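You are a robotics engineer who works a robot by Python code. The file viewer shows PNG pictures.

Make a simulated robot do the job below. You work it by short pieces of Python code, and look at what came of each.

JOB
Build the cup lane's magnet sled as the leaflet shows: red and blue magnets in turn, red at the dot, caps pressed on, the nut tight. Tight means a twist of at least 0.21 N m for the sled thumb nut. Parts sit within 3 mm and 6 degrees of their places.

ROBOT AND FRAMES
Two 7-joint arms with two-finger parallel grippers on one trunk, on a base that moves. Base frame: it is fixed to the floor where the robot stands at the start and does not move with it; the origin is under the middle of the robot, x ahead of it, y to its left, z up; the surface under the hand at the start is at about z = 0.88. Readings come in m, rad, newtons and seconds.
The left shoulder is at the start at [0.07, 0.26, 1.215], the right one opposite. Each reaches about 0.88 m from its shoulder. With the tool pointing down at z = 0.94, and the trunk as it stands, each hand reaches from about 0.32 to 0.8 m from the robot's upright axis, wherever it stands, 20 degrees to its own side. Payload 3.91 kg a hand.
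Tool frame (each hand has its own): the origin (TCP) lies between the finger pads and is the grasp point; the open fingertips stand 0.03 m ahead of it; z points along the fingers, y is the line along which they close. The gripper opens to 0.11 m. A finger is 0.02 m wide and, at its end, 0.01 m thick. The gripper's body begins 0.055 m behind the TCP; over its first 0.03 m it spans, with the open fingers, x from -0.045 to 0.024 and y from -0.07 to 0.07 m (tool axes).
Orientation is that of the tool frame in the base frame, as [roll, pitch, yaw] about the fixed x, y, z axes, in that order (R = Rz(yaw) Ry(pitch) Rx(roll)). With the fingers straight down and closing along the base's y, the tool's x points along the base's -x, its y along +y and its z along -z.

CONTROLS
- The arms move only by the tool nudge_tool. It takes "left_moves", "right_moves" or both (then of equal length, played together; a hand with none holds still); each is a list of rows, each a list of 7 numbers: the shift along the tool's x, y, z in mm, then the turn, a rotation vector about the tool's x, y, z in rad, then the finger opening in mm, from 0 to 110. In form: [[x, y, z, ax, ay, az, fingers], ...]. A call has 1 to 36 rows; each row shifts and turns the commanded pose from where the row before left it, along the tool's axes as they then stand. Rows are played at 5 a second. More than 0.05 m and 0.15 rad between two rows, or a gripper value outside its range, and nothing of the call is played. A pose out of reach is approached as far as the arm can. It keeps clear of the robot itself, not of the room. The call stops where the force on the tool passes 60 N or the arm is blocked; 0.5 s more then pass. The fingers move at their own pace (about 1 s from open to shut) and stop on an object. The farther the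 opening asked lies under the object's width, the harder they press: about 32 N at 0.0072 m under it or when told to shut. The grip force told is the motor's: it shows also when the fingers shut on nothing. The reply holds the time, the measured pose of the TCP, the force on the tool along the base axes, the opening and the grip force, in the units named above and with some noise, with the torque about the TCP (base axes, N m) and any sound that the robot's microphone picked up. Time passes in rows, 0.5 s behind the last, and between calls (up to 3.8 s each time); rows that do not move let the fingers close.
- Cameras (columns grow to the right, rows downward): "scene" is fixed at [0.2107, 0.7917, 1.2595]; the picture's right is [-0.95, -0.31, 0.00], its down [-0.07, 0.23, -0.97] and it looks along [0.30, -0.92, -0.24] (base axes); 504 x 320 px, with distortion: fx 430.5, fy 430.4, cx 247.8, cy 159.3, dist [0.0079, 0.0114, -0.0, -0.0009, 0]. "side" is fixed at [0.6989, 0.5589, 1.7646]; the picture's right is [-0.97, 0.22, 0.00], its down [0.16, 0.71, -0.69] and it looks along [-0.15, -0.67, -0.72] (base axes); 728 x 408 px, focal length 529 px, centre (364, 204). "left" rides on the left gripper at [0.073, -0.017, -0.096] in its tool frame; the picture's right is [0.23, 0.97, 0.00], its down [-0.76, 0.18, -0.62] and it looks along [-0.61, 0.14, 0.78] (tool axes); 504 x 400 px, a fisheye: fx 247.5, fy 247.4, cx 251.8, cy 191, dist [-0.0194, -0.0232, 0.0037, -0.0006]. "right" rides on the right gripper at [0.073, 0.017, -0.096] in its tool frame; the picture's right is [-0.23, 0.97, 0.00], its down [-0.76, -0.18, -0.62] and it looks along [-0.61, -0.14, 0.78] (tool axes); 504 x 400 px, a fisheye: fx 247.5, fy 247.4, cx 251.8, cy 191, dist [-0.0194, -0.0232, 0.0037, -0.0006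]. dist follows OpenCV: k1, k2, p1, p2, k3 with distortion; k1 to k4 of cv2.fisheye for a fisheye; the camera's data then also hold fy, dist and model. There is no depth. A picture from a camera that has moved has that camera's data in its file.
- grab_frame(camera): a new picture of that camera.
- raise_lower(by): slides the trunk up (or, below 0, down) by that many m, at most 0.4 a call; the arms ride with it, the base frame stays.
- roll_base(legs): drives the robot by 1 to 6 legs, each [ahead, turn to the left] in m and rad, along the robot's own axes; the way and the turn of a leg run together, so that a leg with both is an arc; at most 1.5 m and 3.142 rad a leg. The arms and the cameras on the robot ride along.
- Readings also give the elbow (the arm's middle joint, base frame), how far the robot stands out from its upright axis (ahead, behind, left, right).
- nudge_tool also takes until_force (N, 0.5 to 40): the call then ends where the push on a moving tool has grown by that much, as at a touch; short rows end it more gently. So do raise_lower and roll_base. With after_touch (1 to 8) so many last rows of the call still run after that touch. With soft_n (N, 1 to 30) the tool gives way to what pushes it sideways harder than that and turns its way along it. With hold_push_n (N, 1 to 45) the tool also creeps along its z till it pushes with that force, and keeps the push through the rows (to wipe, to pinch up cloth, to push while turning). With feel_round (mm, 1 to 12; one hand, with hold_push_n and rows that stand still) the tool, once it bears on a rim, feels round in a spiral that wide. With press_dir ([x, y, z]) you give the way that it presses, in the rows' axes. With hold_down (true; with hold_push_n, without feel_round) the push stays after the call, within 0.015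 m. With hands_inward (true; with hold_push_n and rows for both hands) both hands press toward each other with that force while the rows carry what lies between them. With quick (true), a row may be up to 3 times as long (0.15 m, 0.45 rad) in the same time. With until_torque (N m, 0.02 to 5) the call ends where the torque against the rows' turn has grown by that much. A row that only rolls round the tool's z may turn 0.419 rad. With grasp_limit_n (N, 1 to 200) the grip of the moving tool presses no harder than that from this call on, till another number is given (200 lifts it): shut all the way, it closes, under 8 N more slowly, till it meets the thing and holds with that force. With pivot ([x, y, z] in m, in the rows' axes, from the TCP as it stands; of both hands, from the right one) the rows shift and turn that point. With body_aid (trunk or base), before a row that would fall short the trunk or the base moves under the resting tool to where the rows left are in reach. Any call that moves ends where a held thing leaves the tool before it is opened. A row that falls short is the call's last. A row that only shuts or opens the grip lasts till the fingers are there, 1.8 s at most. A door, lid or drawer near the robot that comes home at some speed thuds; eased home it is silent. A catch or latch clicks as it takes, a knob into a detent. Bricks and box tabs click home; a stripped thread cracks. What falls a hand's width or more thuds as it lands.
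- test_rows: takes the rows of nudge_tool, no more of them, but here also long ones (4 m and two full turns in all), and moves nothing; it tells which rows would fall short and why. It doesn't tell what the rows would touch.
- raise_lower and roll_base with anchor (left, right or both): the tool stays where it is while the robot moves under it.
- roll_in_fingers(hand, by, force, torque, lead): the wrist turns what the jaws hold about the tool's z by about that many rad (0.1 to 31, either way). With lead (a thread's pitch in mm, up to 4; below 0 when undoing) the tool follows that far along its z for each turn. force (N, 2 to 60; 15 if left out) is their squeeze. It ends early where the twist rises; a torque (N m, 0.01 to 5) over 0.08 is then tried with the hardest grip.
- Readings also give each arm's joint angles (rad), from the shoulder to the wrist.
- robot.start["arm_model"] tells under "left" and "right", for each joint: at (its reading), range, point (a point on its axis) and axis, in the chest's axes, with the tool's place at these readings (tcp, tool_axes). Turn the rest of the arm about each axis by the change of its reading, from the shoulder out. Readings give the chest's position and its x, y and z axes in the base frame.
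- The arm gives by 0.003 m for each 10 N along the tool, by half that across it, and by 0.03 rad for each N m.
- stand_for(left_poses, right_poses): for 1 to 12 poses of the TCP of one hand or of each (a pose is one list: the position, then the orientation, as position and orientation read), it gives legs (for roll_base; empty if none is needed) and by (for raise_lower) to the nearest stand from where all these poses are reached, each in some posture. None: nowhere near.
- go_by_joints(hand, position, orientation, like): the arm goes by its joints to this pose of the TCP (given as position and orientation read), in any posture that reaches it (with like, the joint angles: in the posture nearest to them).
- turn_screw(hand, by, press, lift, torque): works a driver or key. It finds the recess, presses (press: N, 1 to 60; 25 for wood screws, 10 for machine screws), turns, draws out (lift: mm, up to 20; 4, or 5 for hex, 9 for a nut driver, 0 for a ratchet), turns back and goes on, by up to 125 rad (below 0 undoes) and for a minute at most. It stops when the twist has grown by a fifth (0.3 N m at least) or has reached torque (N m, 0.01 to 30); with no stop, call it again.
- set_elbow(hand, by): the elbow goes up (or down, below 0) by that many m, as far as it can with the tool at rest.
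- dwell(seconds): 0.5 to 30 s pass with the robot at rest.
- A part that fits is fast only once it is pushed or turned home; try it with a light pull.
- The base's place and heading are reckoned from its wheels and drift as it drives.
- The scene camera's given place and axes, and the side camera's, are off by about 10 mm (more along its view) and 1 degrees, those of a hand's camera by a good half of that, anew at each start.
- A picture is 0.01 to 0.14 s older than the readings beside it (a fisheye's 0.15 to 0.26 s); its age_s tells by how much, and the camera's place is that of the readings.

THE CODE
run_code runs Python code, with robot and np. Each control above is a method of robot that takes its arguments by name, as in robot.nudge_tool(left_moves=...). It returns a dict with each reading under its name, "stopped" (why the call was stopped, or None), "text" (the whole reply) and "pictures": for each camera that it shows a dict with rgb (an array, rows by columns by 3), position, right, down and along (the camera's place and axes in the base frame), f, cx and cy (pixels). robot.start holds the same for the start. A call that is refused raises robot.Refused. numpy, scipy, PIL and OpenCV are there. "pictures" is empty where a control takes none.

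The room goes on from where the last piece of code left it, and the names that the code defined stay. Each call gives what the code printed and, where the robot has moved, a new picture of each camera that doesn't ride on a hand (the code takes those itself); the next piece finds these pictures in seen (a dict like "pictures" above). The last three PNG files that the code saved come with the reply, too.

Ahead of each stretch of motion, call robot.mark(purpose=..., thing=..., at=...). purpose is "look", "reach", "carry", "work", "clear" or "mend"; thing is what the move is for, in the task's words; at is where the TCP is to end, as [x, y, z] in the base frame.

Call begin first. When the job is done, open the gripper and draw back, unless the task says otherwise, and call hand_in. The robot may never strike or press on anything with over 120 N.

Request:
begin()

```text
The code runs in /workdir/runs/start0.
clock: 0.0
left_position: [0.4411, 0.3957, 1.17]
left_orientation: [-3.141, 0.0, -3.141]
left_force: [0.1, -0.4, -0.7]
left_ft_torque: [0.0, -0.01, 0.0]
left_grip_width: 0.1101
left_finger_force: 0.1
left_joint angles: [-0.497, 2.347, 0.71, 1.965, -1.33, 0.627, 2.503]
left_elbow: [0.2254, 0.515, 1.4507]
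right_position: [0.3984, -0.4307, 1.1411]
right_orientation: [-3.141, 0.0, 3.139]
right_force: [0.8, 0.8, 0.4]
right_ft_torque: [0.04, 0.0, -0.03]
right_grip_width: 0.11
right_finger_force: 0.0
right_joint angles: [-0.305, 2.313, 0.391, 2.122, -1.145, 0.576, 2.515]
right_elbow: [0.1778, -0.5307, 1.4615]
trunk travel left (down, up): [-0.725, 0.215]
robot x, y, heading: [0.0013, -0.0021, -0.001]
stands out: [0.495, 0.284, 0.599, 0.615]
chest position: [0.0012, -0.0013, 1.2142]
chest axes: [[1.0, 0.0, -0.0001], [0.0, 1.0, 0.0], [0.0001, 0.0, 1.0]]
at 0 s; pictures: scene, side
```

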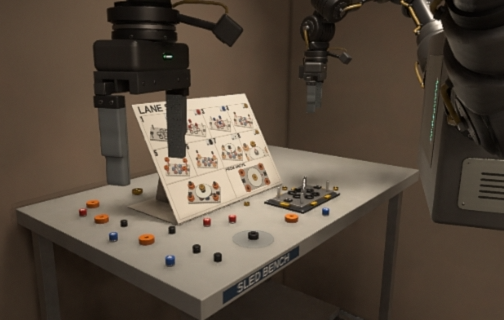

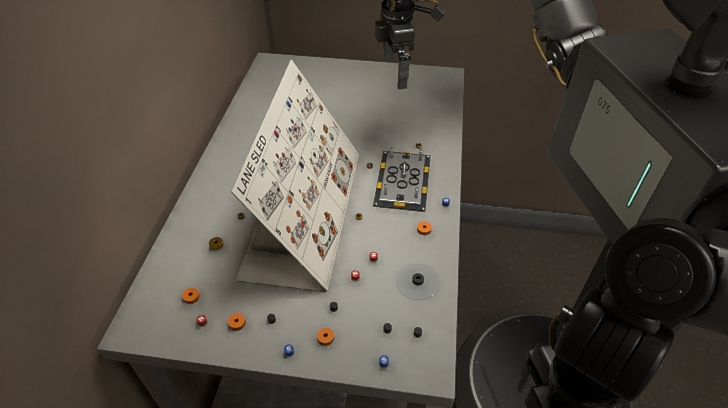

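```python
from PIL import Image
import cv2, json
print(robot.start.keys())
P={}
for c in ['scene','side','left','right']:
    r=robot.grab_frame(camera=c)
    p=r['pictures'][c]; P[c]=p
    print(c,{k:(v if k!='rgb' else v.shape) for k,v in p.items()})
def save(img,name,s=1,crop=None):
    if crop is not None:
        x0,y0,x1,y1=crop; img=img[y0:y1,x0:x1]
    im=cv2.resize(np.ascontiguousarray(img),None,fx=s,fy=s,interpolation=cv2.INTER_CUBIC)
    Image.fromarray(im).save(name)
save(P['left']['rgb'],'l.png',2)
save(P['right']['rgb'],'r.png',2)
save(P['scene']['rgb'],'sc.png',4,(60,80,360,290))
print(robot.start['arm_model'])
```

```text
dict_keys(['stopped', 'text', 'clock', 'left_position', 'left_orientation', 'left_force', 'left_ft_torque', 'left_grip_width', 'left_finger_force', 'left_joint angles', 'left_elbow', 'right_position', 'right_orientation', 'right_force', 'right_ft_torque', 'right_grip_width', 'right_finger_force', 'right_joint angles', 'right_elbow', 'trunk travel left (down, up)', 'robot x, y, heading', 'stands out', 'chest position', 'chest axes', 'pictures', 'arm_model'])
scene {'position': array([0.2107, 0.7917, 1.2595]), 'right': array([-0.9513, -0.3084,  0.    ]), 'down': array([-0.0749,  0.2311, -0.97  ]), 'along': array([ 0.2991, -0.9228, -0.243 ]), 'f': 430.5, 'cx': 247.8, 'cy': 159.3, 'fy': 430.4, 'dist': array([ 0.0079,  0.0114, -0.    , -0.0009,  0.    ]), 'model': 'radial', 'age_s': 0.086, 'rgb': (320, 504, 3)}
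side {'position': array([0.6989, 0.5589, 1.7646]), 'right': array([-0.975,  0.222,  0.   ]), 'down': array([ 0.1608,  0.7064, -0.6893]), 'along': array([-0.153 , -0.6721, -0.7245]), 'f': 528.7, 'cx': 364.0, 'cy': 204.0, 'age_s': 0.056, 'rgb': (408, 728, 3)}
left {'position': array([0.3684, 0.3789, 1.2652]), 'right': array([-0.2276,  0.9738, -0.0013]), 'down': array([0.7629, 0.1791, 0.6213]), 'along': array([ 0.6052,  0.1404, -0.7836]), 'f': 247.5, 'cx': 251.8, 'cy': 191.0, 'fy': 247.4, 'dist': array([-0.0194, -0.0232,  0.0037, -0.0006]), 'model': 'fisheye', 'age_s': 0.189, 'rgb': (400, 504, 3)}
right {'position': array([ 0.3269, -0.4123,  1.235 ]), 'right': array([ 0.2272,  0.9739, -0.0016]), 'down': array([ 0.7621, -0.1768,  0.6228]), 'along': array([ 0.6062, -0.1427, -0.7824]), 'f': 247.5, 'cx': 251.8, 'cy': 191.0, 'fy': 247.4, 'dist': array([-0.0194, -0.0232,  0.0037, -0.0006]), 'model': 'fisheye', 'age_s': 0.228, 'rgb': (400, 504, 3)}
{'left': {'at': [-0.49777, 2.34712, 0.7107, 1.96524, -1.32977, 0.6264, 2.5035], 'range': [[-1.15192, 2.96706], [-0.40143, 2.56563], [-2.56563, 2.56563], [0.03491, 2.51327], [-1.46608, 1.46608], [-2.00713, 2.00713], [-3.00197, 3.00197]], 'point': [[0.0698, 0.1878, 0.0001], [0.0698, 0.2602, 0.0001], [0.1078, 0.3412, 0.07], [0.224, 0.516, 0.2345], [0.4046, 0.3694, 0.2079], [0.4411, 0.3965, 0.1451], [0.4411, 0.3965, 0.0901]], 'axis': [[0.0, -1.0, 0.0], [0.8787, 0.0, -0.4774], [-0.3345, -0.7135, -0.6157], [0.3151, 0.5311, -0.7866], [-0.6502, -0.483, -0.5865], [-0.5962, 0.8028, -0.0002], [-0.0005, -0.0001, 1.0]], 'slides': [False, False, False, False, False, False, False], 'tcp': [0.4412, 0.3965, -0.0449], 'tool_axes': [[-1.0, -0.0007, -0.0005], [-0.0007, 1.0, 0.0001], [0.0005, 0.0001, -1.0]]}, 'right': {'at': [-0.30473, 2.31326, 0.3906, 2.12302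, -1.14476, 0.57509, 2.51519], 'range': [[-1.15192, 2.96706], [-0.40143, 2.56563], [-2.56563, 2.56563], [0.03491, 2.51327], [-1.46608, 1.46608], [-2.00713, 2.00713], [-3.00197, 3.00197]], 'point': [[0.0698, -0.1878, 0.0001], [0.0698, -0.2601, 0.0001], [0.0929, -0.3438, 0.0733], [0.1765, -0.5309, 0.2439], [0.3638, -0.4056, 0.1803], [0.398, -0.4304, 0.1152], [0.398, -0.4304, 0.0602]], 'axis': [[0.0, -1.0, 0.0], [-0.954, 0.0, 0.2999], [0.2028, -0.7368, 0.645], [-0.1588, 0.6252, 0.7641], [0.6795, -0.4922, 0.544], [0.5865, 0.8099, 0.0001], [0.0002, 0.0, -1.0]], 'slides': [False, False, False, False, False, False, False], 'tcp': [0.398, -0.4304, -0.0748], 'tool_axes': [[-1.0, 0.0003, -0.0002], [0.0003, 1.0, 0.0], [0.0002, 0.0, -1.0]]}}
at 0 s; pictures: l.png, r.png, sc.png
```

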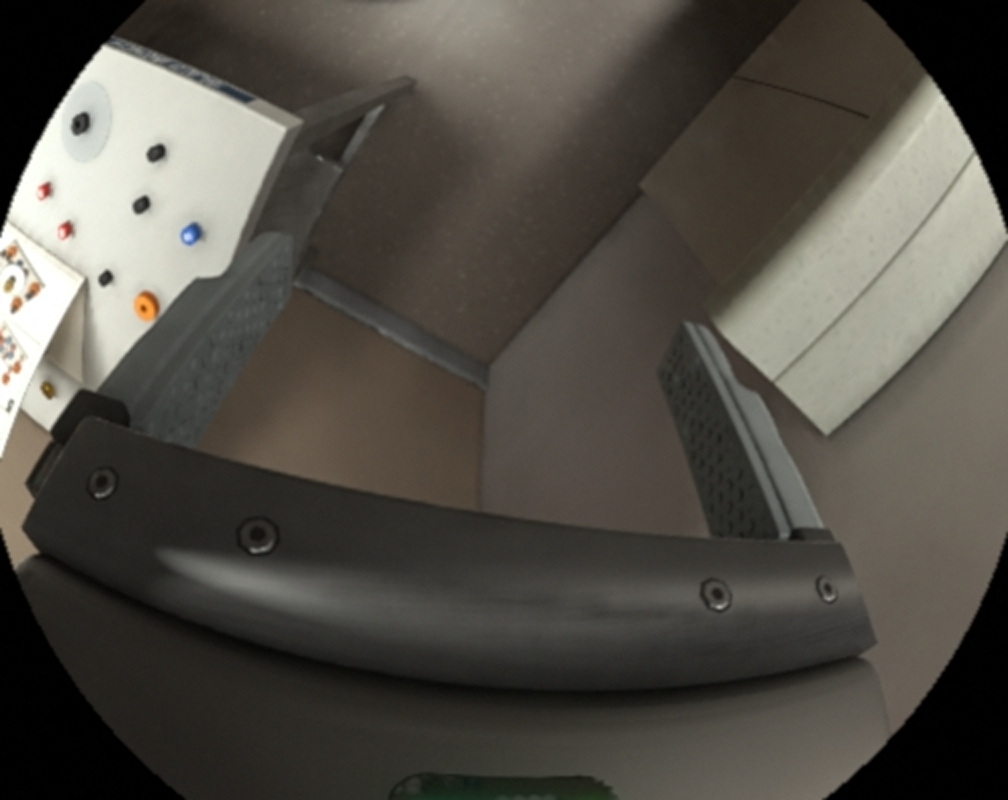

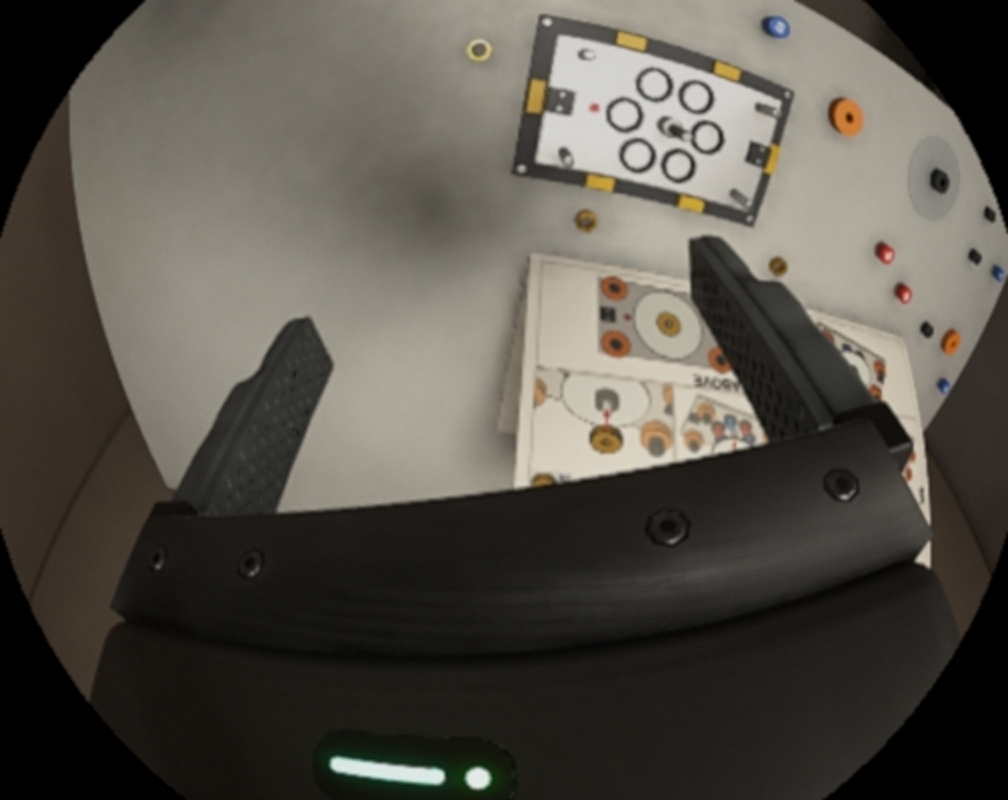

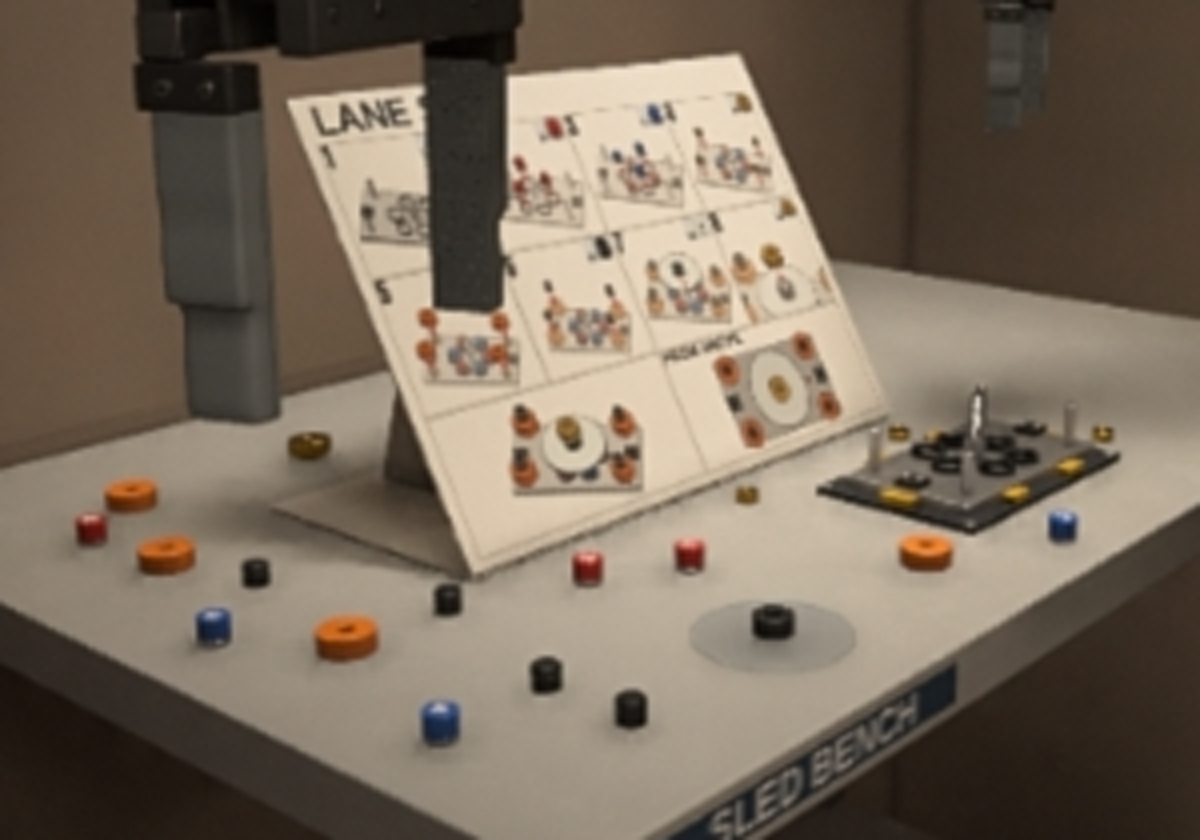

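```python
def avg(c,n=8):
    fr=[robot.grab_frame(camera=c)['pictures'][c] for i in range(n)]
    p=dict(fr[-1]); p['rgb']=np.clip(np.mean([f['rgb'].astype(float) for f in fr],0)+0.5,0,255).astype(np.uint8)
    for k in ['position','right','down','along']:
        p[k]=np.mean([f[k] for f in fr],0)
    return p
S0=avg('side',16); C0=avg('scene',16); R0=avg('right',8); L0=avg('left',8)
save(S0['rgb'],'a.png',6,(220,50,380,300))
save(S0['rgb'],'b.png',4,(160,130,470,380))
save(C0['rgb'],'c.png',7,(125,85,290,230))
print(robot.grab_frame(camera='side')['text'])
```

```text
taken
at 0 s; pictures: a.png, b.png, c.png
```

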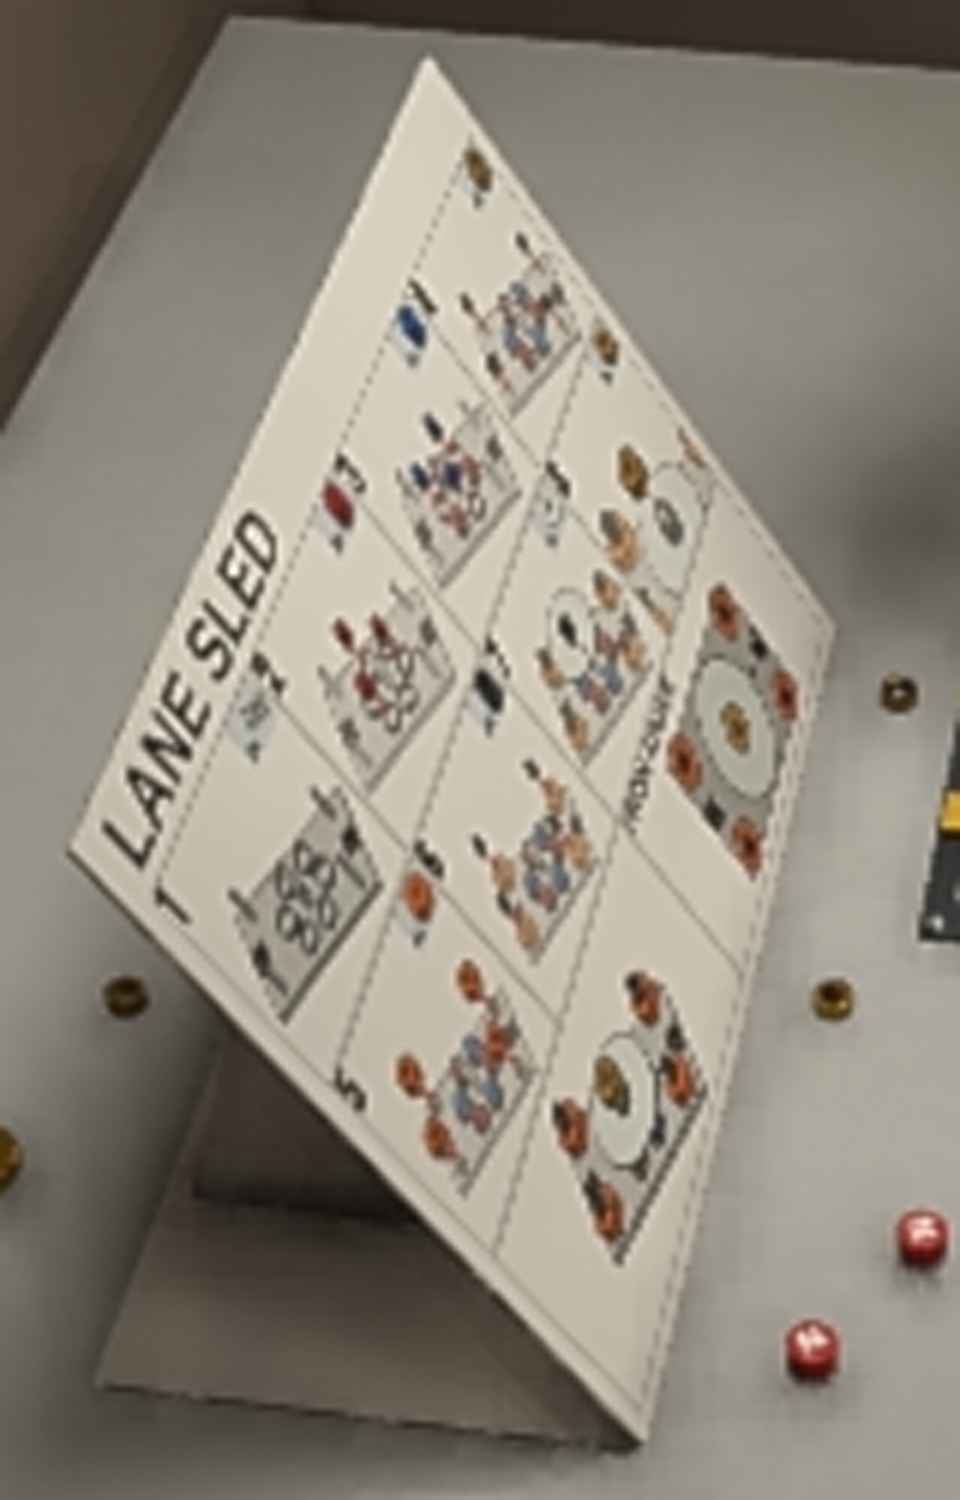

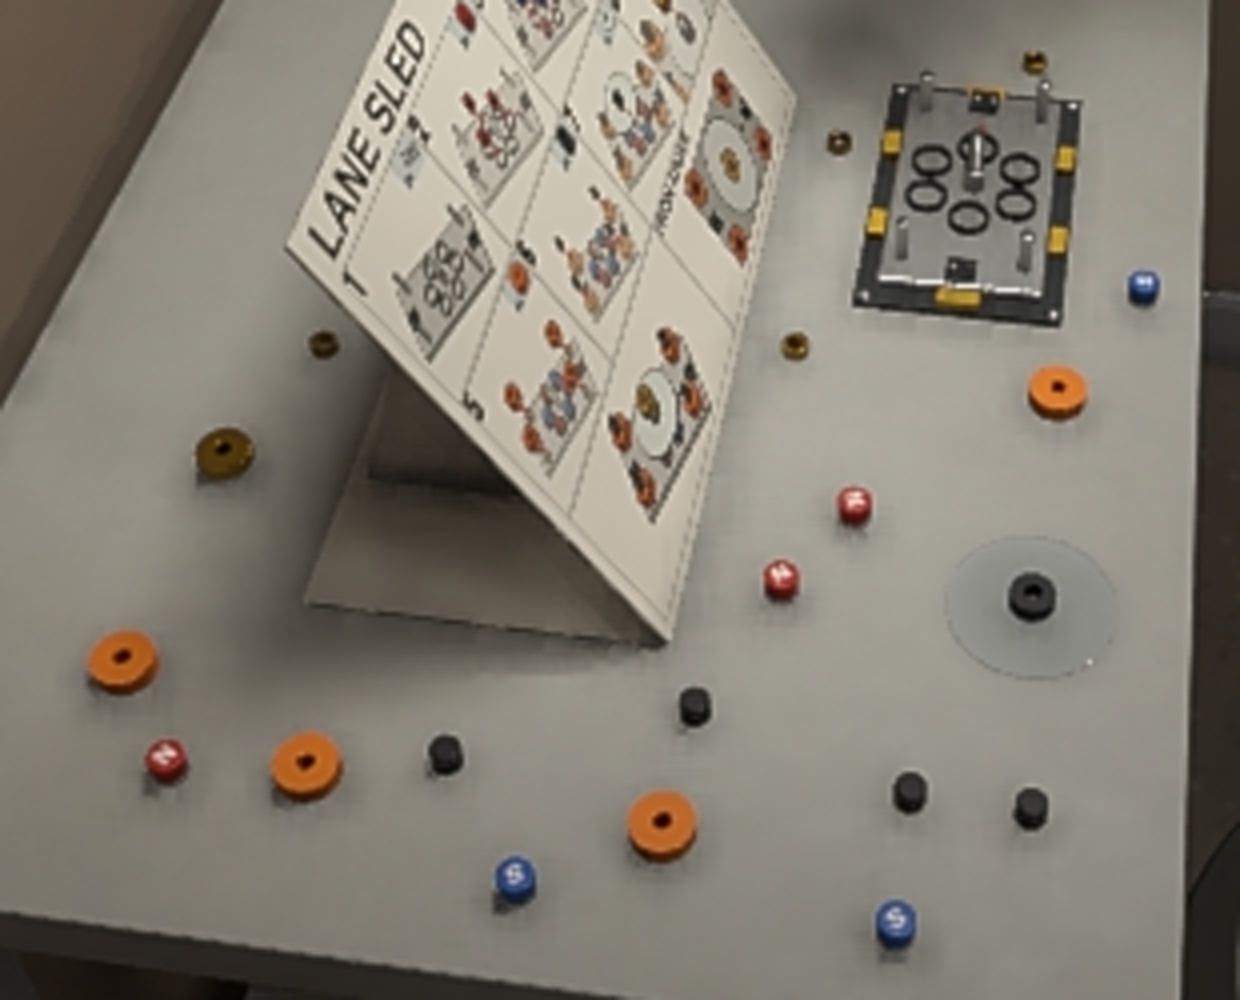

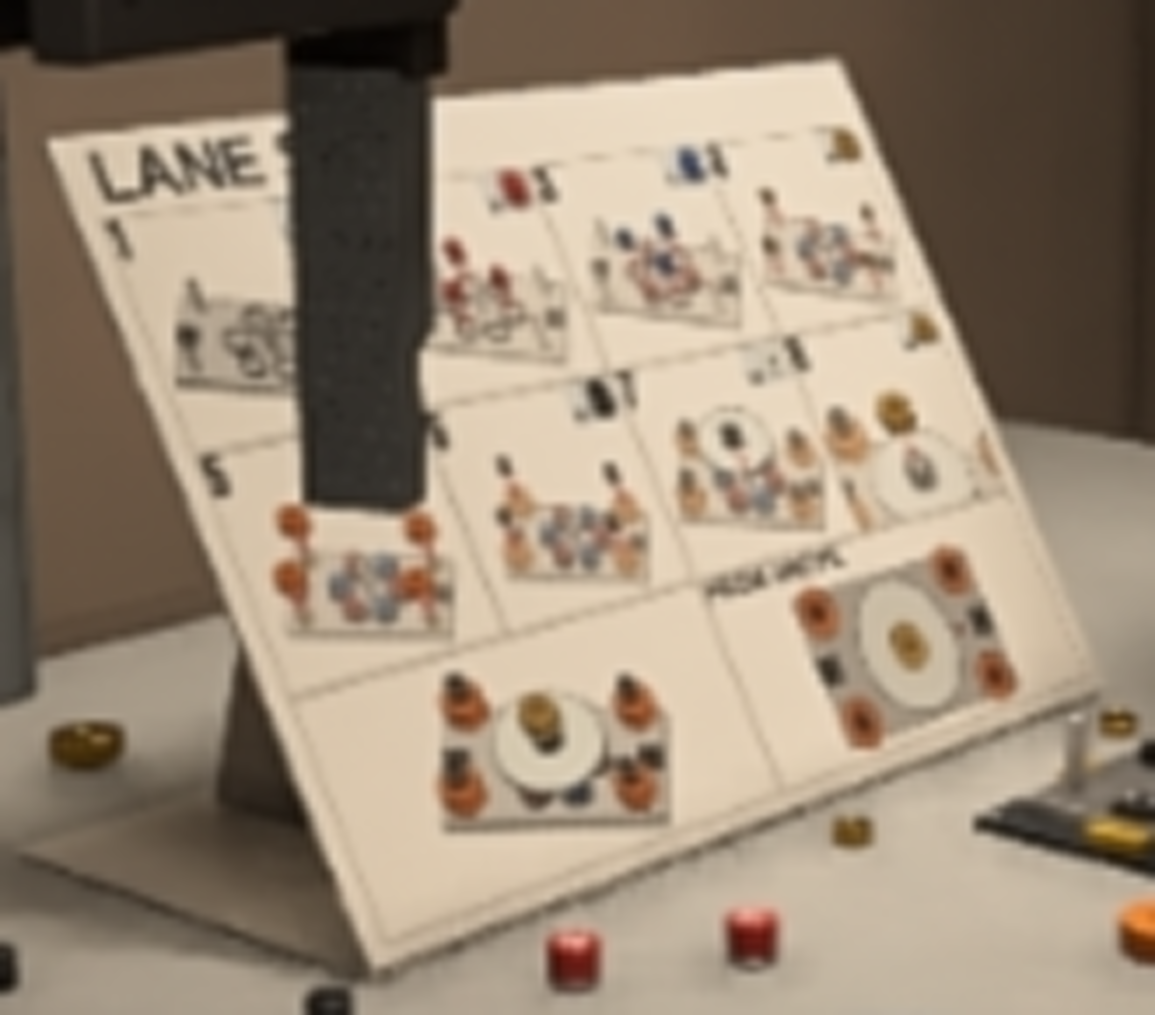

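```python
from scipy.spatial.transform import Rotation as Rot
from scipy.optimize import least_squares
def camR(p): 
    M=np.array([p['right'],p['down'],p['along']],float).T
    u,s,vt=np.linalg.svd(M); return u@vt
def Kmat(p): return np.array([[p['f'],0,p['cx']],[0,p.get('fy',p['f']),p['cy']],[0,0,1.]])
def proj(p,X):
    X=np.atleast_2d(X).astype(float)
    Xc=(X-p['position'])@camR(p)
    m=p.get('model')
    if m=='fisheye':
        r=np.hypot(Xc[:,0],Xc[:,1]); th=np.arctan2(r,Xc[:,2]); k=p['dist']
        thd=th*(1+k[0]*th**2+k[1]*th**4+k[2]*th**6+k[3]*th**8)
        s=thd/np.maximum(r,1e-12)
        return np.c_[p['f']*Xc[:,0]*s+p['cx'],p['fy']*Xc[:,1]*s+p['cy']]
    d=p.get('dist',np.zeros(5))
    return cv2.projectPoints(Xc,np.zeros(3),np.zeros(3),Kmat(p),np.array(d,float))[0][:,0]
def ray(p,uv):
    uv=np.atleast_2d(uv).astype(float)
    if p.get('model')=='fisheye':
        x=(uv[:,0]-p['cx'])/p['f']; y=(uv[:,1]-p['cy'])/p['fy']; thd=np.hypot(x,y); th=thd.copy(); k=p['dist']
        for i in range(20):
            f=th*(1+k[0]*th**2+k[1]*th**4+k[2]*th**6+k[3]*th**8)-thd
            df=1+3*k[0]*th**2+5*k[1]*th**4+7*k[2]*th**6+9*k[3]*th**8
            th-=f/df
        s=np.sin(th)/np.maximum(thd,1e-12)
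        d=np.c_[x*s,y*s,np.cos(th)]
    else:
        n=cv2.undistortPoints(uv[:,None,:],Kmat(p),np.array(p.get('dist',np.zeros(5)),float))[:,0]
        d=np.c_[n,np.ones(len(n))]; d/=np.linalg.norm(d,axis=1)[:,None]
    return d@camR(p).T
def bp(p,uv,z):
    d=ray(p,uv); t=(z-p['position'][2])/d[:,2]
    return p['position']+d*t[:,None]
def tri(obs):
    A=np.zeros((3,3)); b=np.zeros(3)
    for p,uv in obs:
        d=ray(p,uv)[0]; M=np.eye(3)-np.outer(d,d); A+=M; b+=M@p['position']
    return np.linalg.solve(A,b)
np.set_printoptions(precision=4,suppress=True,linewidth=160)
def sb(x,y): return ((x+0.5)/4-0.5+160,(y+0.5)/4-0.5+130)
def sc(x,y): return ((x+0.5)/4-0.5+60,(y+0.5)/4-0.5+80)
items={'red1':((854,505),(689,555)),'red2':((781,580),(588,568)),'red3':((166,761),(91,528)),
'blue1':((1143,287),(1062,526)),'blue2':((896,924),(440,722)),'blue3':((515,880),(213,626)),
'sp1':((1034,61),(1103,433)),'sp2':((838,142),(899,432)),'sp3':((795,346),(747,494)),'sp4':((323,344),None),
'ro1':((1057,392),(926,552)),'ro2':((662,825),(346,637)),'ro3':((306,766),(166,555)),'ro4':((122,661),(131,495)),
'cap1':((1031,808),(631,708)),'cap2':((910,792),(546,675)),'cap3':((694,706),(447,599)),'cap4':((445,754),(255,572)),
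'disc':((1032,597),(773,621)),'nut':((224,453),(309,445))}
for k,(a,b) in items.items():
    print(k,bp(S0,sb(*a),0.886)[0], None if b is None else (bp(C0,sc(*b),0.886)[0],tri([(S0,sb(*a)),(C0,sc(*b))])))
save(R0['rgb'],'a.png',6,(225,0,420,140))
save(S0['rgb'],'b.png',10,(360,135,460,240))
save(C0['rgb'],'c.png',12,(255,165,350,230))
```

```text
red1 [ 0.528  -0.1054  0.886 ] (array([ 0.5325, -0.0819,  0.886 ]), array([ 0.5333, -0.1017,  0.8827]))
red2 [ 0.5755 -0.0668  0.886 ] (array([ 0.5801, -0.046 ,  0.886 ]), array([ 0.5807, -0.0624,  0.8837]))
red3 [ 0.8821 -0.0288  0.886 ] (array([ 0.8887, -0.0126,  0.886 ]), array([ 0.8863, -0.021 ,  0.8871]))
blue1 [ 0.3286 -0.2227  0.886 ] (array([ 0.3345, -0.1949,  0.886 ]), array([ 0.3328, -0.2221,  0.8804]))
blue2 [0.565  0.1288 0.886 ] (array([0.5716, 0.1457, 0.886 ]), array([0.5703, 0.1344, 0.8851]))
blue3 [0.7285 0.0695 0.886 ] (array([0.7346, 0.0864, 0.886 ]), array([0.7334, 0.0762, 0.886 ]))
sp1 [ 0.3314 -0.4296  0.886 ] (array([ 0.3329, -0.3872,  0.886 ]), array([ 0.3331, -0.4358,  0.875 ]))
sp2 [ 0.4716 -0.3824  0.886 ] (array([ 0.4704, -0.345 ,  0.886 ]), array([ 0.4748, -0.3863,  0.8767]))
sp3 [ 0.534  -0.2223  0.886 ] (array([ 0.5327, -0.19  ,  0.886 ]), array([ 0.5379, -0.2236,  0.8778]))
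sp4 [ 0.7922 -0.2827  0.886 ] None
ro1 [ 0.4008 -0.157   0.886 ] (array([ 0.4034, -0.1285,  0.886 ]), array([ 0.4043, -0.1575,  0.8788]))
ro2 [0.6585 0.0569 0.886 ] (array([0.6616, 0.0773, 0.886 ]), array([0.6635, 0.0616, 0.8832]))
ro3 [ 0.8175 -0.0113  0.886 ] (array([0.8191, 0.0104, 0.886 ]), array([ 0.8226, -0.0059,  0.8835]))
ro4 [ 0.9025 -0.0911  0.886 ] (array([ 0.903 , -0.0687,  0.886 ]), array([ 0.9074, -0.0857,  0.8836]))
cap1 [0.4892 0.0863 0.886 ] (array([0.493 , 0.1058, 0.886 ]), array([0.4936, 0.0894, 0.882 ]))
cap2 [0.5421 0.0657 0.886 ] (array([0.5455, 0.0861, 0.886 ]), array([0.5468, 0.0692, 0.8822]))
cap3 [ 0.6323 -0.0031  0.886 ] (array([0.6353, 0.0177, 0.886 ]), array([0.6372, 0.0011, 0.883 ]))
cap4 [ 0.7527 -0.0032  0.886 ] (array([0.7558, 0.0167, 0.886 ]), array([0.7576, 0.0022, 0.8841]))
disc [ 0.454  -0.0284  0.886 ] (array([ 0.459 , -0.0089,  0.886 ]), array([ 0.4586, -0.0254,  0.8829]))
nut [ 0.849  -0.2146  0.886 ] (array([ 0.851 , -0.1912,  0.886 ]), array([ 0.854 , -0.2086,  0.8844]))
at 0 s; pictures: a.png, b.png, c.png
```

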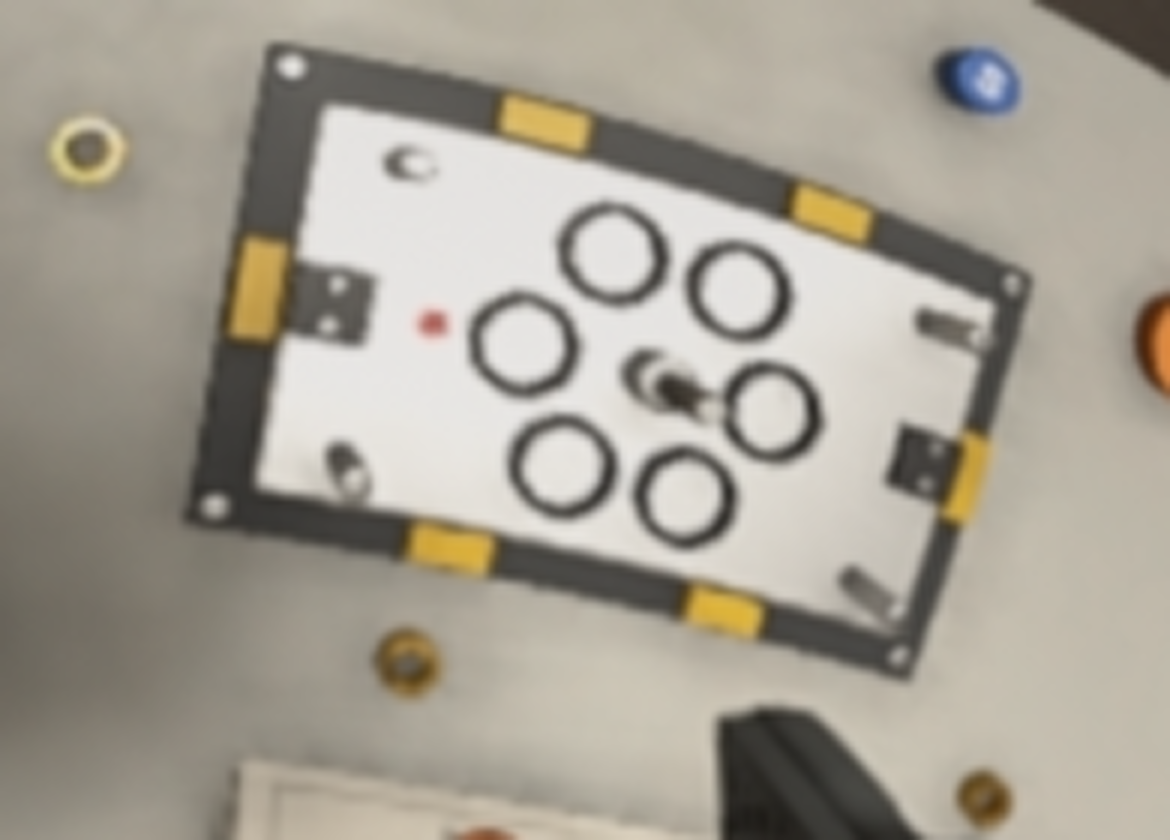

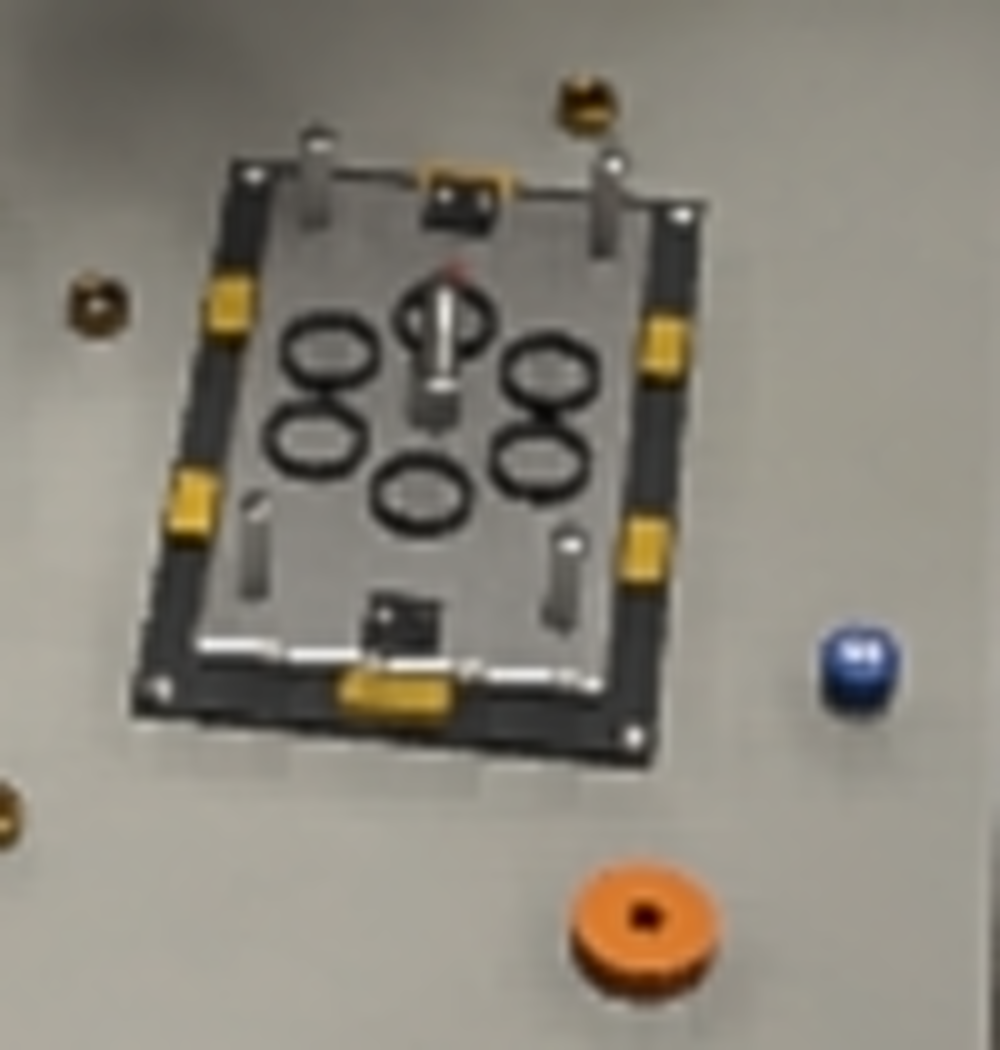

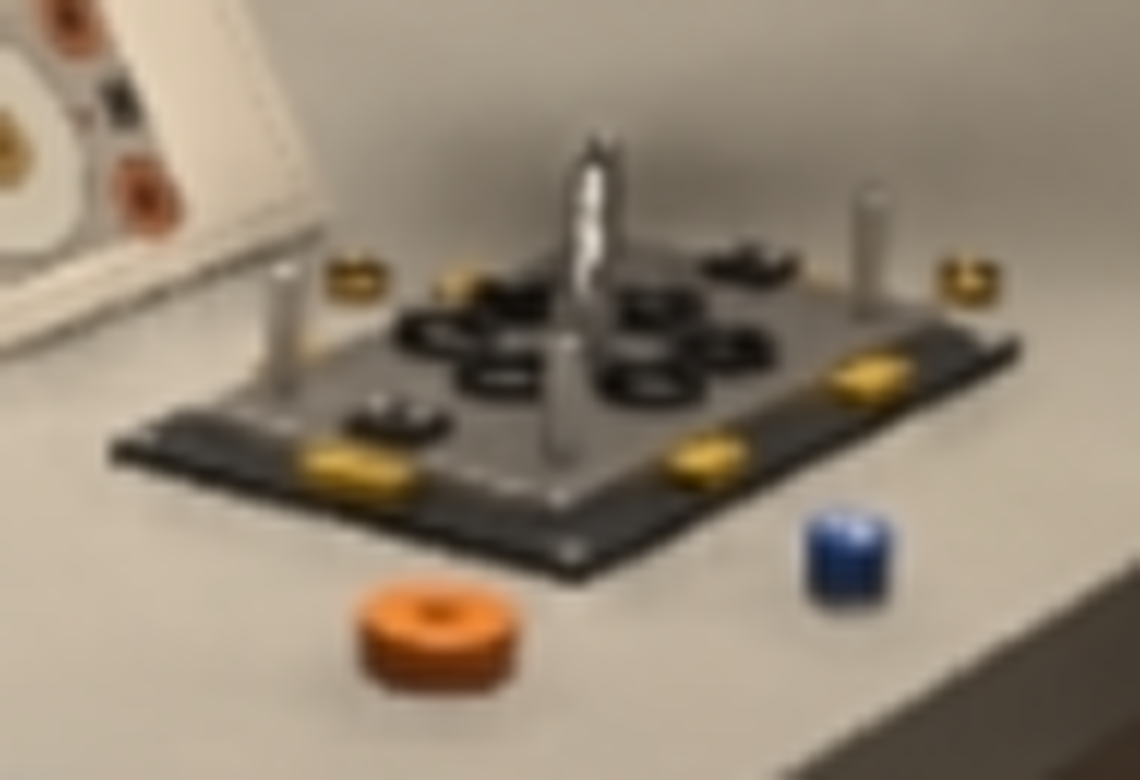

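```python
import time
def gam(img,g=0.5): return (255*(img/255.)**g).astype(np.uint8)
save(gam(S0['rgb']),'a.png',2)
save(gam(C0['rgb']),'b.png',3)
save(gam(L0['rgb'],0.55),'c.png',4,(0,0,300,240))
def sa(x,y): return ((x+0.5)/6-0.5+220,(y+0.5)/6-0.5+50)
def cc(x,y): return ((x+0.5)/7-0.5+125,(y+0.5)/7-0.5+85)
for n,a,b in [('TL',(68,855),(48,140)),('TR',(428,55),(840,58)),('BR',(836,625),(1100,692)),('BL',(645,1440),(372,975)),('foot',(97,1384),(18,858))]:
    print(n,tri([(S0,sa(*a)),(C0,cc(*b))]))
print('table',bp(S0,[(98,349),(258,53),(464,68),(455,398)],0.878))
print('table',bp(C0,[(16,209),(200,302),(419,170)],0.878))
```

```text
TL [ 0.7802 -0.0913  1.1403]
TR [ 0.6301 -0.4837  1.1384]
BR [ 0.492  -0.4325  0.8757]
BL [ 0.6424 -0.041   0.8793]
foot [ 0.8189 -0.1065  0.8763]
table [[ 1.0693 -0.0138  0.878 ]
 [ 0.6931 -0.9843  0.878 ]
 [ 0.0851 -0.7565  0.878 ]
 [ 0.4614  0.219   0.878 ]]
table [[ 1.0719  0.0051  0.878 ]
 [ 0.4675  0.2425  0.878 ]
 [ 0.0952 -0.6934  0.878 ]]
at 0 s; pictures: a.png, b.png, c.png
```

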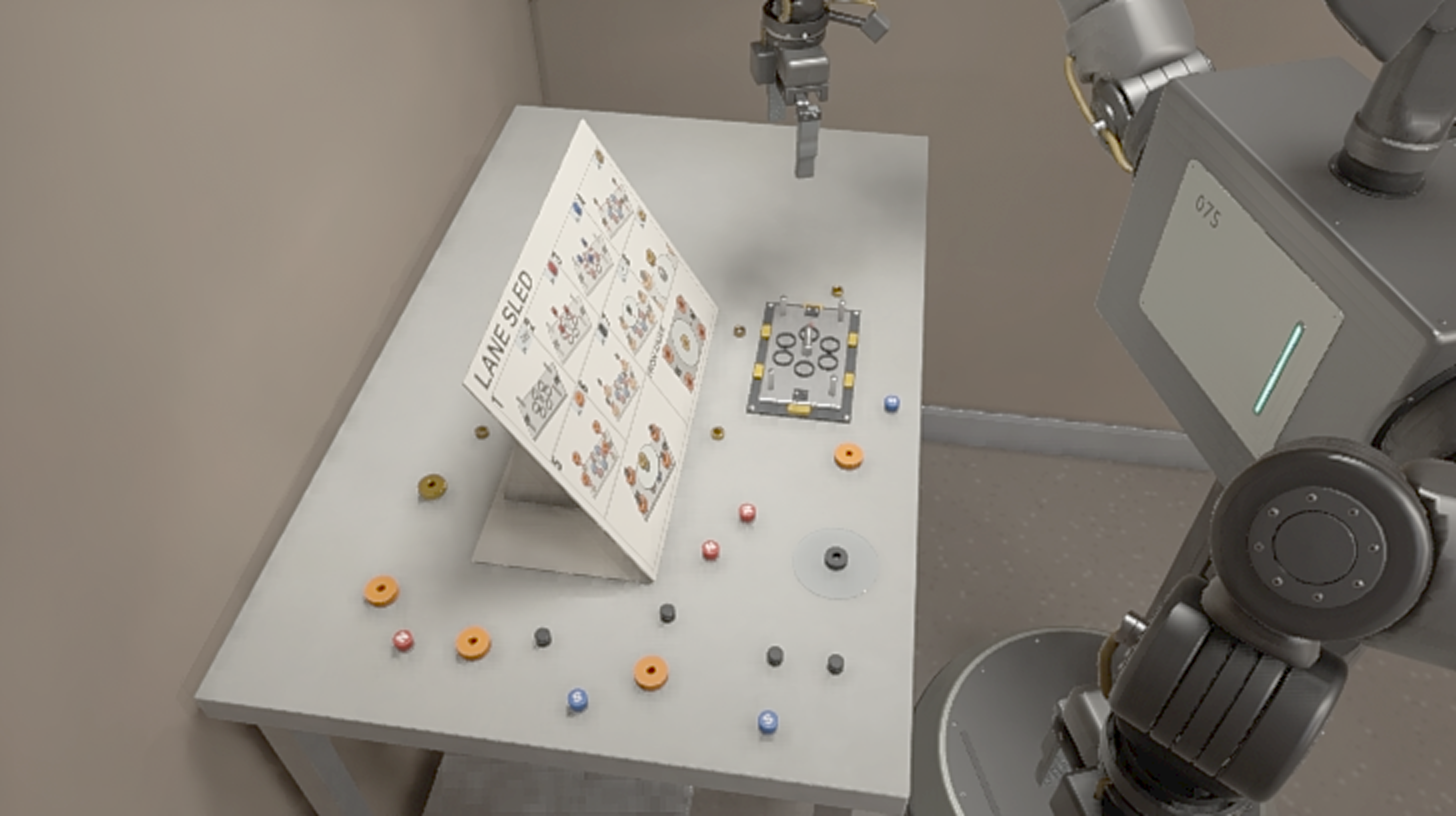

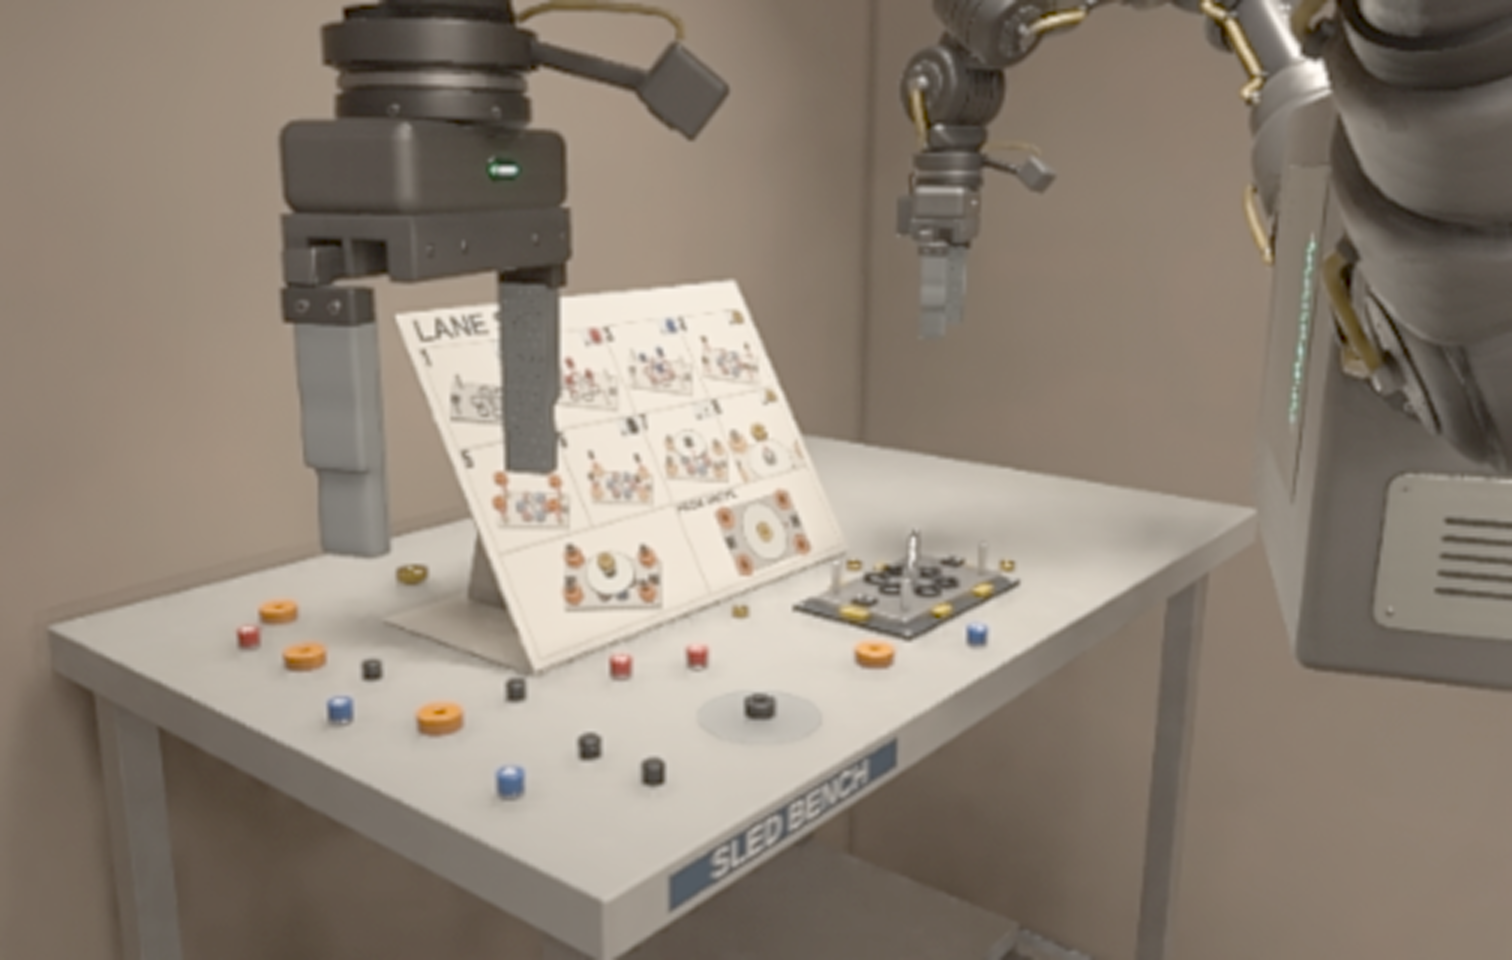

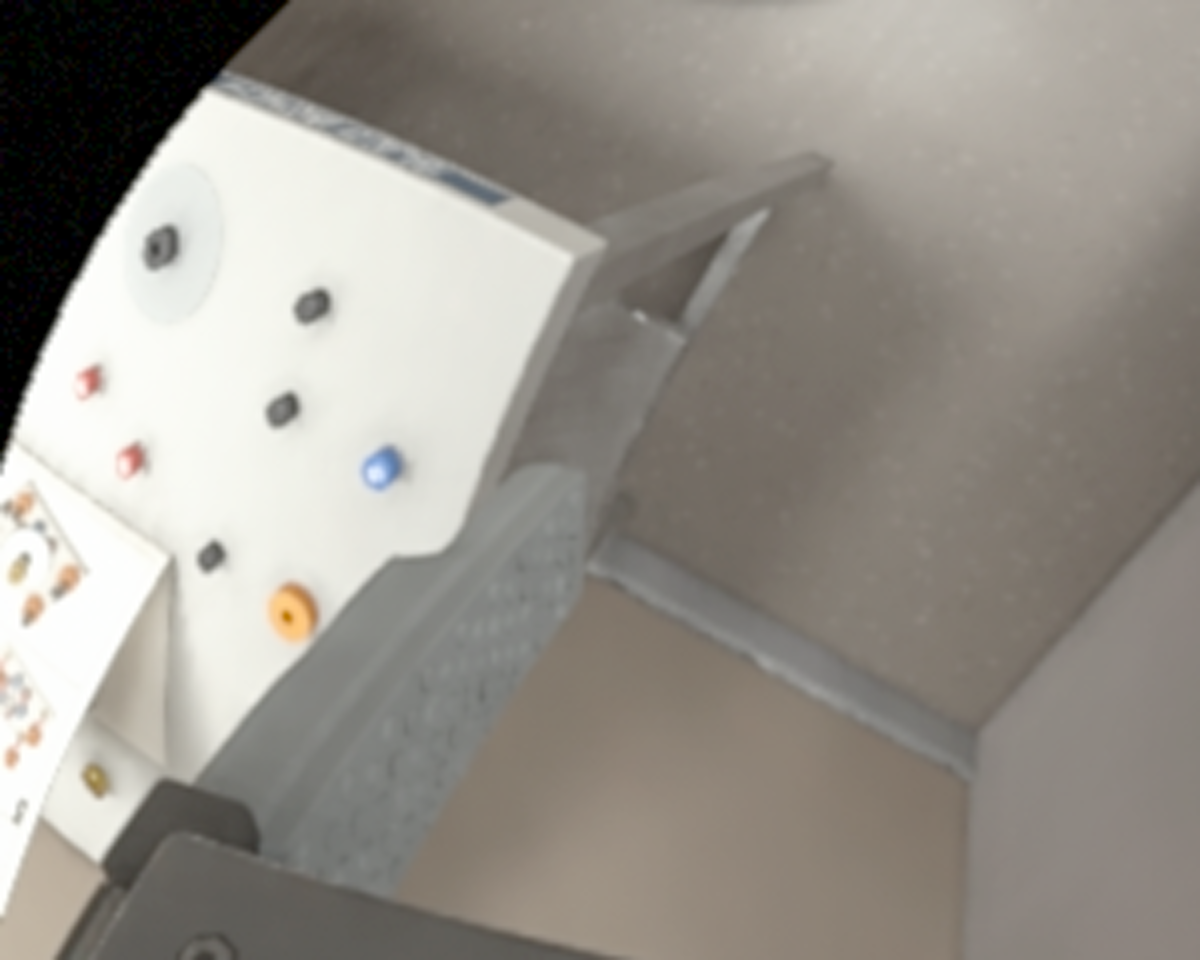

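```python
ang=np.arctan2(-0.3605,0.9328)
U=np.array([np.cos(ang),np.sin(ang),0]); V=np.array([-np.sin(ang),np.cos(ang),0]); Z=np.array([0,0,1.])
def uv(X): X=np.atleast_2d(X); return np.c_[X@U,X@V,X[:,2]]
print(np.degrees(ang))
def onplane(p,px,n,d):
    r=ray(p,px)[0]; n=np.array(n,float); t=(d-n@p['position'])/(n@r); return p['position']+t*r
# legs
print('leg FL foot (left cam)',uv(bp(L0,[(828/4,165/4),(815/4,153/4)],0.0)))
print('leg BL foot (left cam)',uv(bp(L0,[(632/4,500/4)],0.0)))
print('wall corner',uv(bp(L0,[(978/4,735/4),(600/4,540/4),(1200/4,480/4),(640/2,187/2)],0.0)))
for z in [0.15,0.2,0.25,0.3]:
    print('shelf',z,uv(bp(L0,[(683/4,340/4)],z)),uv(bp(C0,[(1018/3,930/3)],z)),uv(bp(S0,[(692/2,790/2)],z)))
# chest
for y in [0.1,0.15,0.19]:
    print('chest bottom corner',y,onplane(C0,(1300/3,665/3),[0,1,0],y),'top far',onplane(S0,(1165/2,85/2),[0,1,0],-y),'top near',onplane(S0,(1440/2,335/2),[0,1,0],y), 'far kink',onplane(S0,(1097/2,305/2),[0,1,0],-y),'far low',onplane(S0,(1225/2,490/2),[0,1,0],-y))
for y in [0.0,-0.05,-0.1]:
    print('column',y,onplane(S0,(1215/2,490/2),[0,1,0],y),onplane(S0,(1150/2,615/2),[0,1,0],y))
for z in [0.15,0.2,0.25,0.3]:
    print('base rim',z,bp(S0,[(940/2,740/2),(1060/2,630/2),(975/2,660/2)],z))
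save(gam(S0['rgb'],0.45),'a.png',4,(430,150,728,408))
```

```text
-21.130063482382738
leg FL foot (left cam) [[0.3857 0.3401 0.    ]
 [0.38   0.3172 0.    ]]
leg BL foot (left cam) [[0.9406 0.3304 0.    ]]
wall corner [[1.0143 0.9782 0.    ]
 [1.027  0.3115 0.    ]
 [0.4746 0.9879 0.    ]
 [0.2862 0.9766 0.    ]]
shelf 0.15 [[0.6299 0.3149 0.15  ]] [[ 0.6604 -0.7501  0.15  ]] [[0.6087 0.0797 0.15  ]]
shelf 0.2 [[0.6109 0.3225 0.2   ]] [[ 0.6266 -0.6796  0.2   ]] [[0.6038 0.1012 0.2   ]]
shelf 0.25 [[0.592  0.3302 0.25  ]] [[ 0.5928 -0.6091  0.25  ]] [[0.5989 0.1227 0.25  ]]
shelf 0.3 [[0.573  0.3379 0.3   ]] [[ 0.5591 -0.5386  0.3   ]] [[0.594  0.1441 0.3   ]]
chest bottom corner 0.1 [0.1286 0.1    1.0001] top far [ 0.1981 -0.1     1.3393] top near [0.0398 0.1    1.221 ] far kink [ 0.1934 -0.1     1.1118] far low [-0.0703 -0.1     0.7654]
chest bottom corner 0.15 [0.1345 0.15   1.0188] top far [ 0.1601 -0.15    1.307 ] top near [0.1116 0.15   1.2802] far kink [ 0.1551 -0.15    1.0622] far low [-0.1287 -0.15    0.6895]
chest bottom corner 0.19 [0.1393 0.19   1.0338] top far [ 0.1297 -0.19    1.2812] top near [0.1691 0.19   1.3276] far kink [ 0.1244 -0.19    1.0226] far low [-0.1753 -0.19    0.6289]
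column 0.0 [0.0591 0.     0.9205] [0.0578 0.     0.6857]
column -0.05 [ 0.0019 -0.05    0.845 ] [ 0.0005 -0.05    0.5892]
column -0.1 [-0.0554 -0.1     0.7694] [-0.0569 -0.1     0.4927]
base rim 0.15 [[ 0.1875 -0.1374  0.15  ]
 [-0.0913 -0.2846  0.15  ]
 [ 0.0768 -0.2621  0.15  ]]
base rim 0.2 [[ 0.2033 -0.1159  0.2   ]
 [-0.0668 -0.2585  0.2   ]
 [ 0.096  -0.2366  0.2   ]]
base rim 0.25 [[ 0.2192 -0.0943  0.25  ]
 [-0.0424 -0.2324  0.25  ]
 [ 0.1153 -0.2112  0.25  ]]
base rim 0.3 [[ 0.235  -0.0728  0.3   ]
 [-0.0179 -0.2062  0.3   ]
 [ 0.1346 -0.1858  0.3   ]]
at 0 s; pictures: a.png
```

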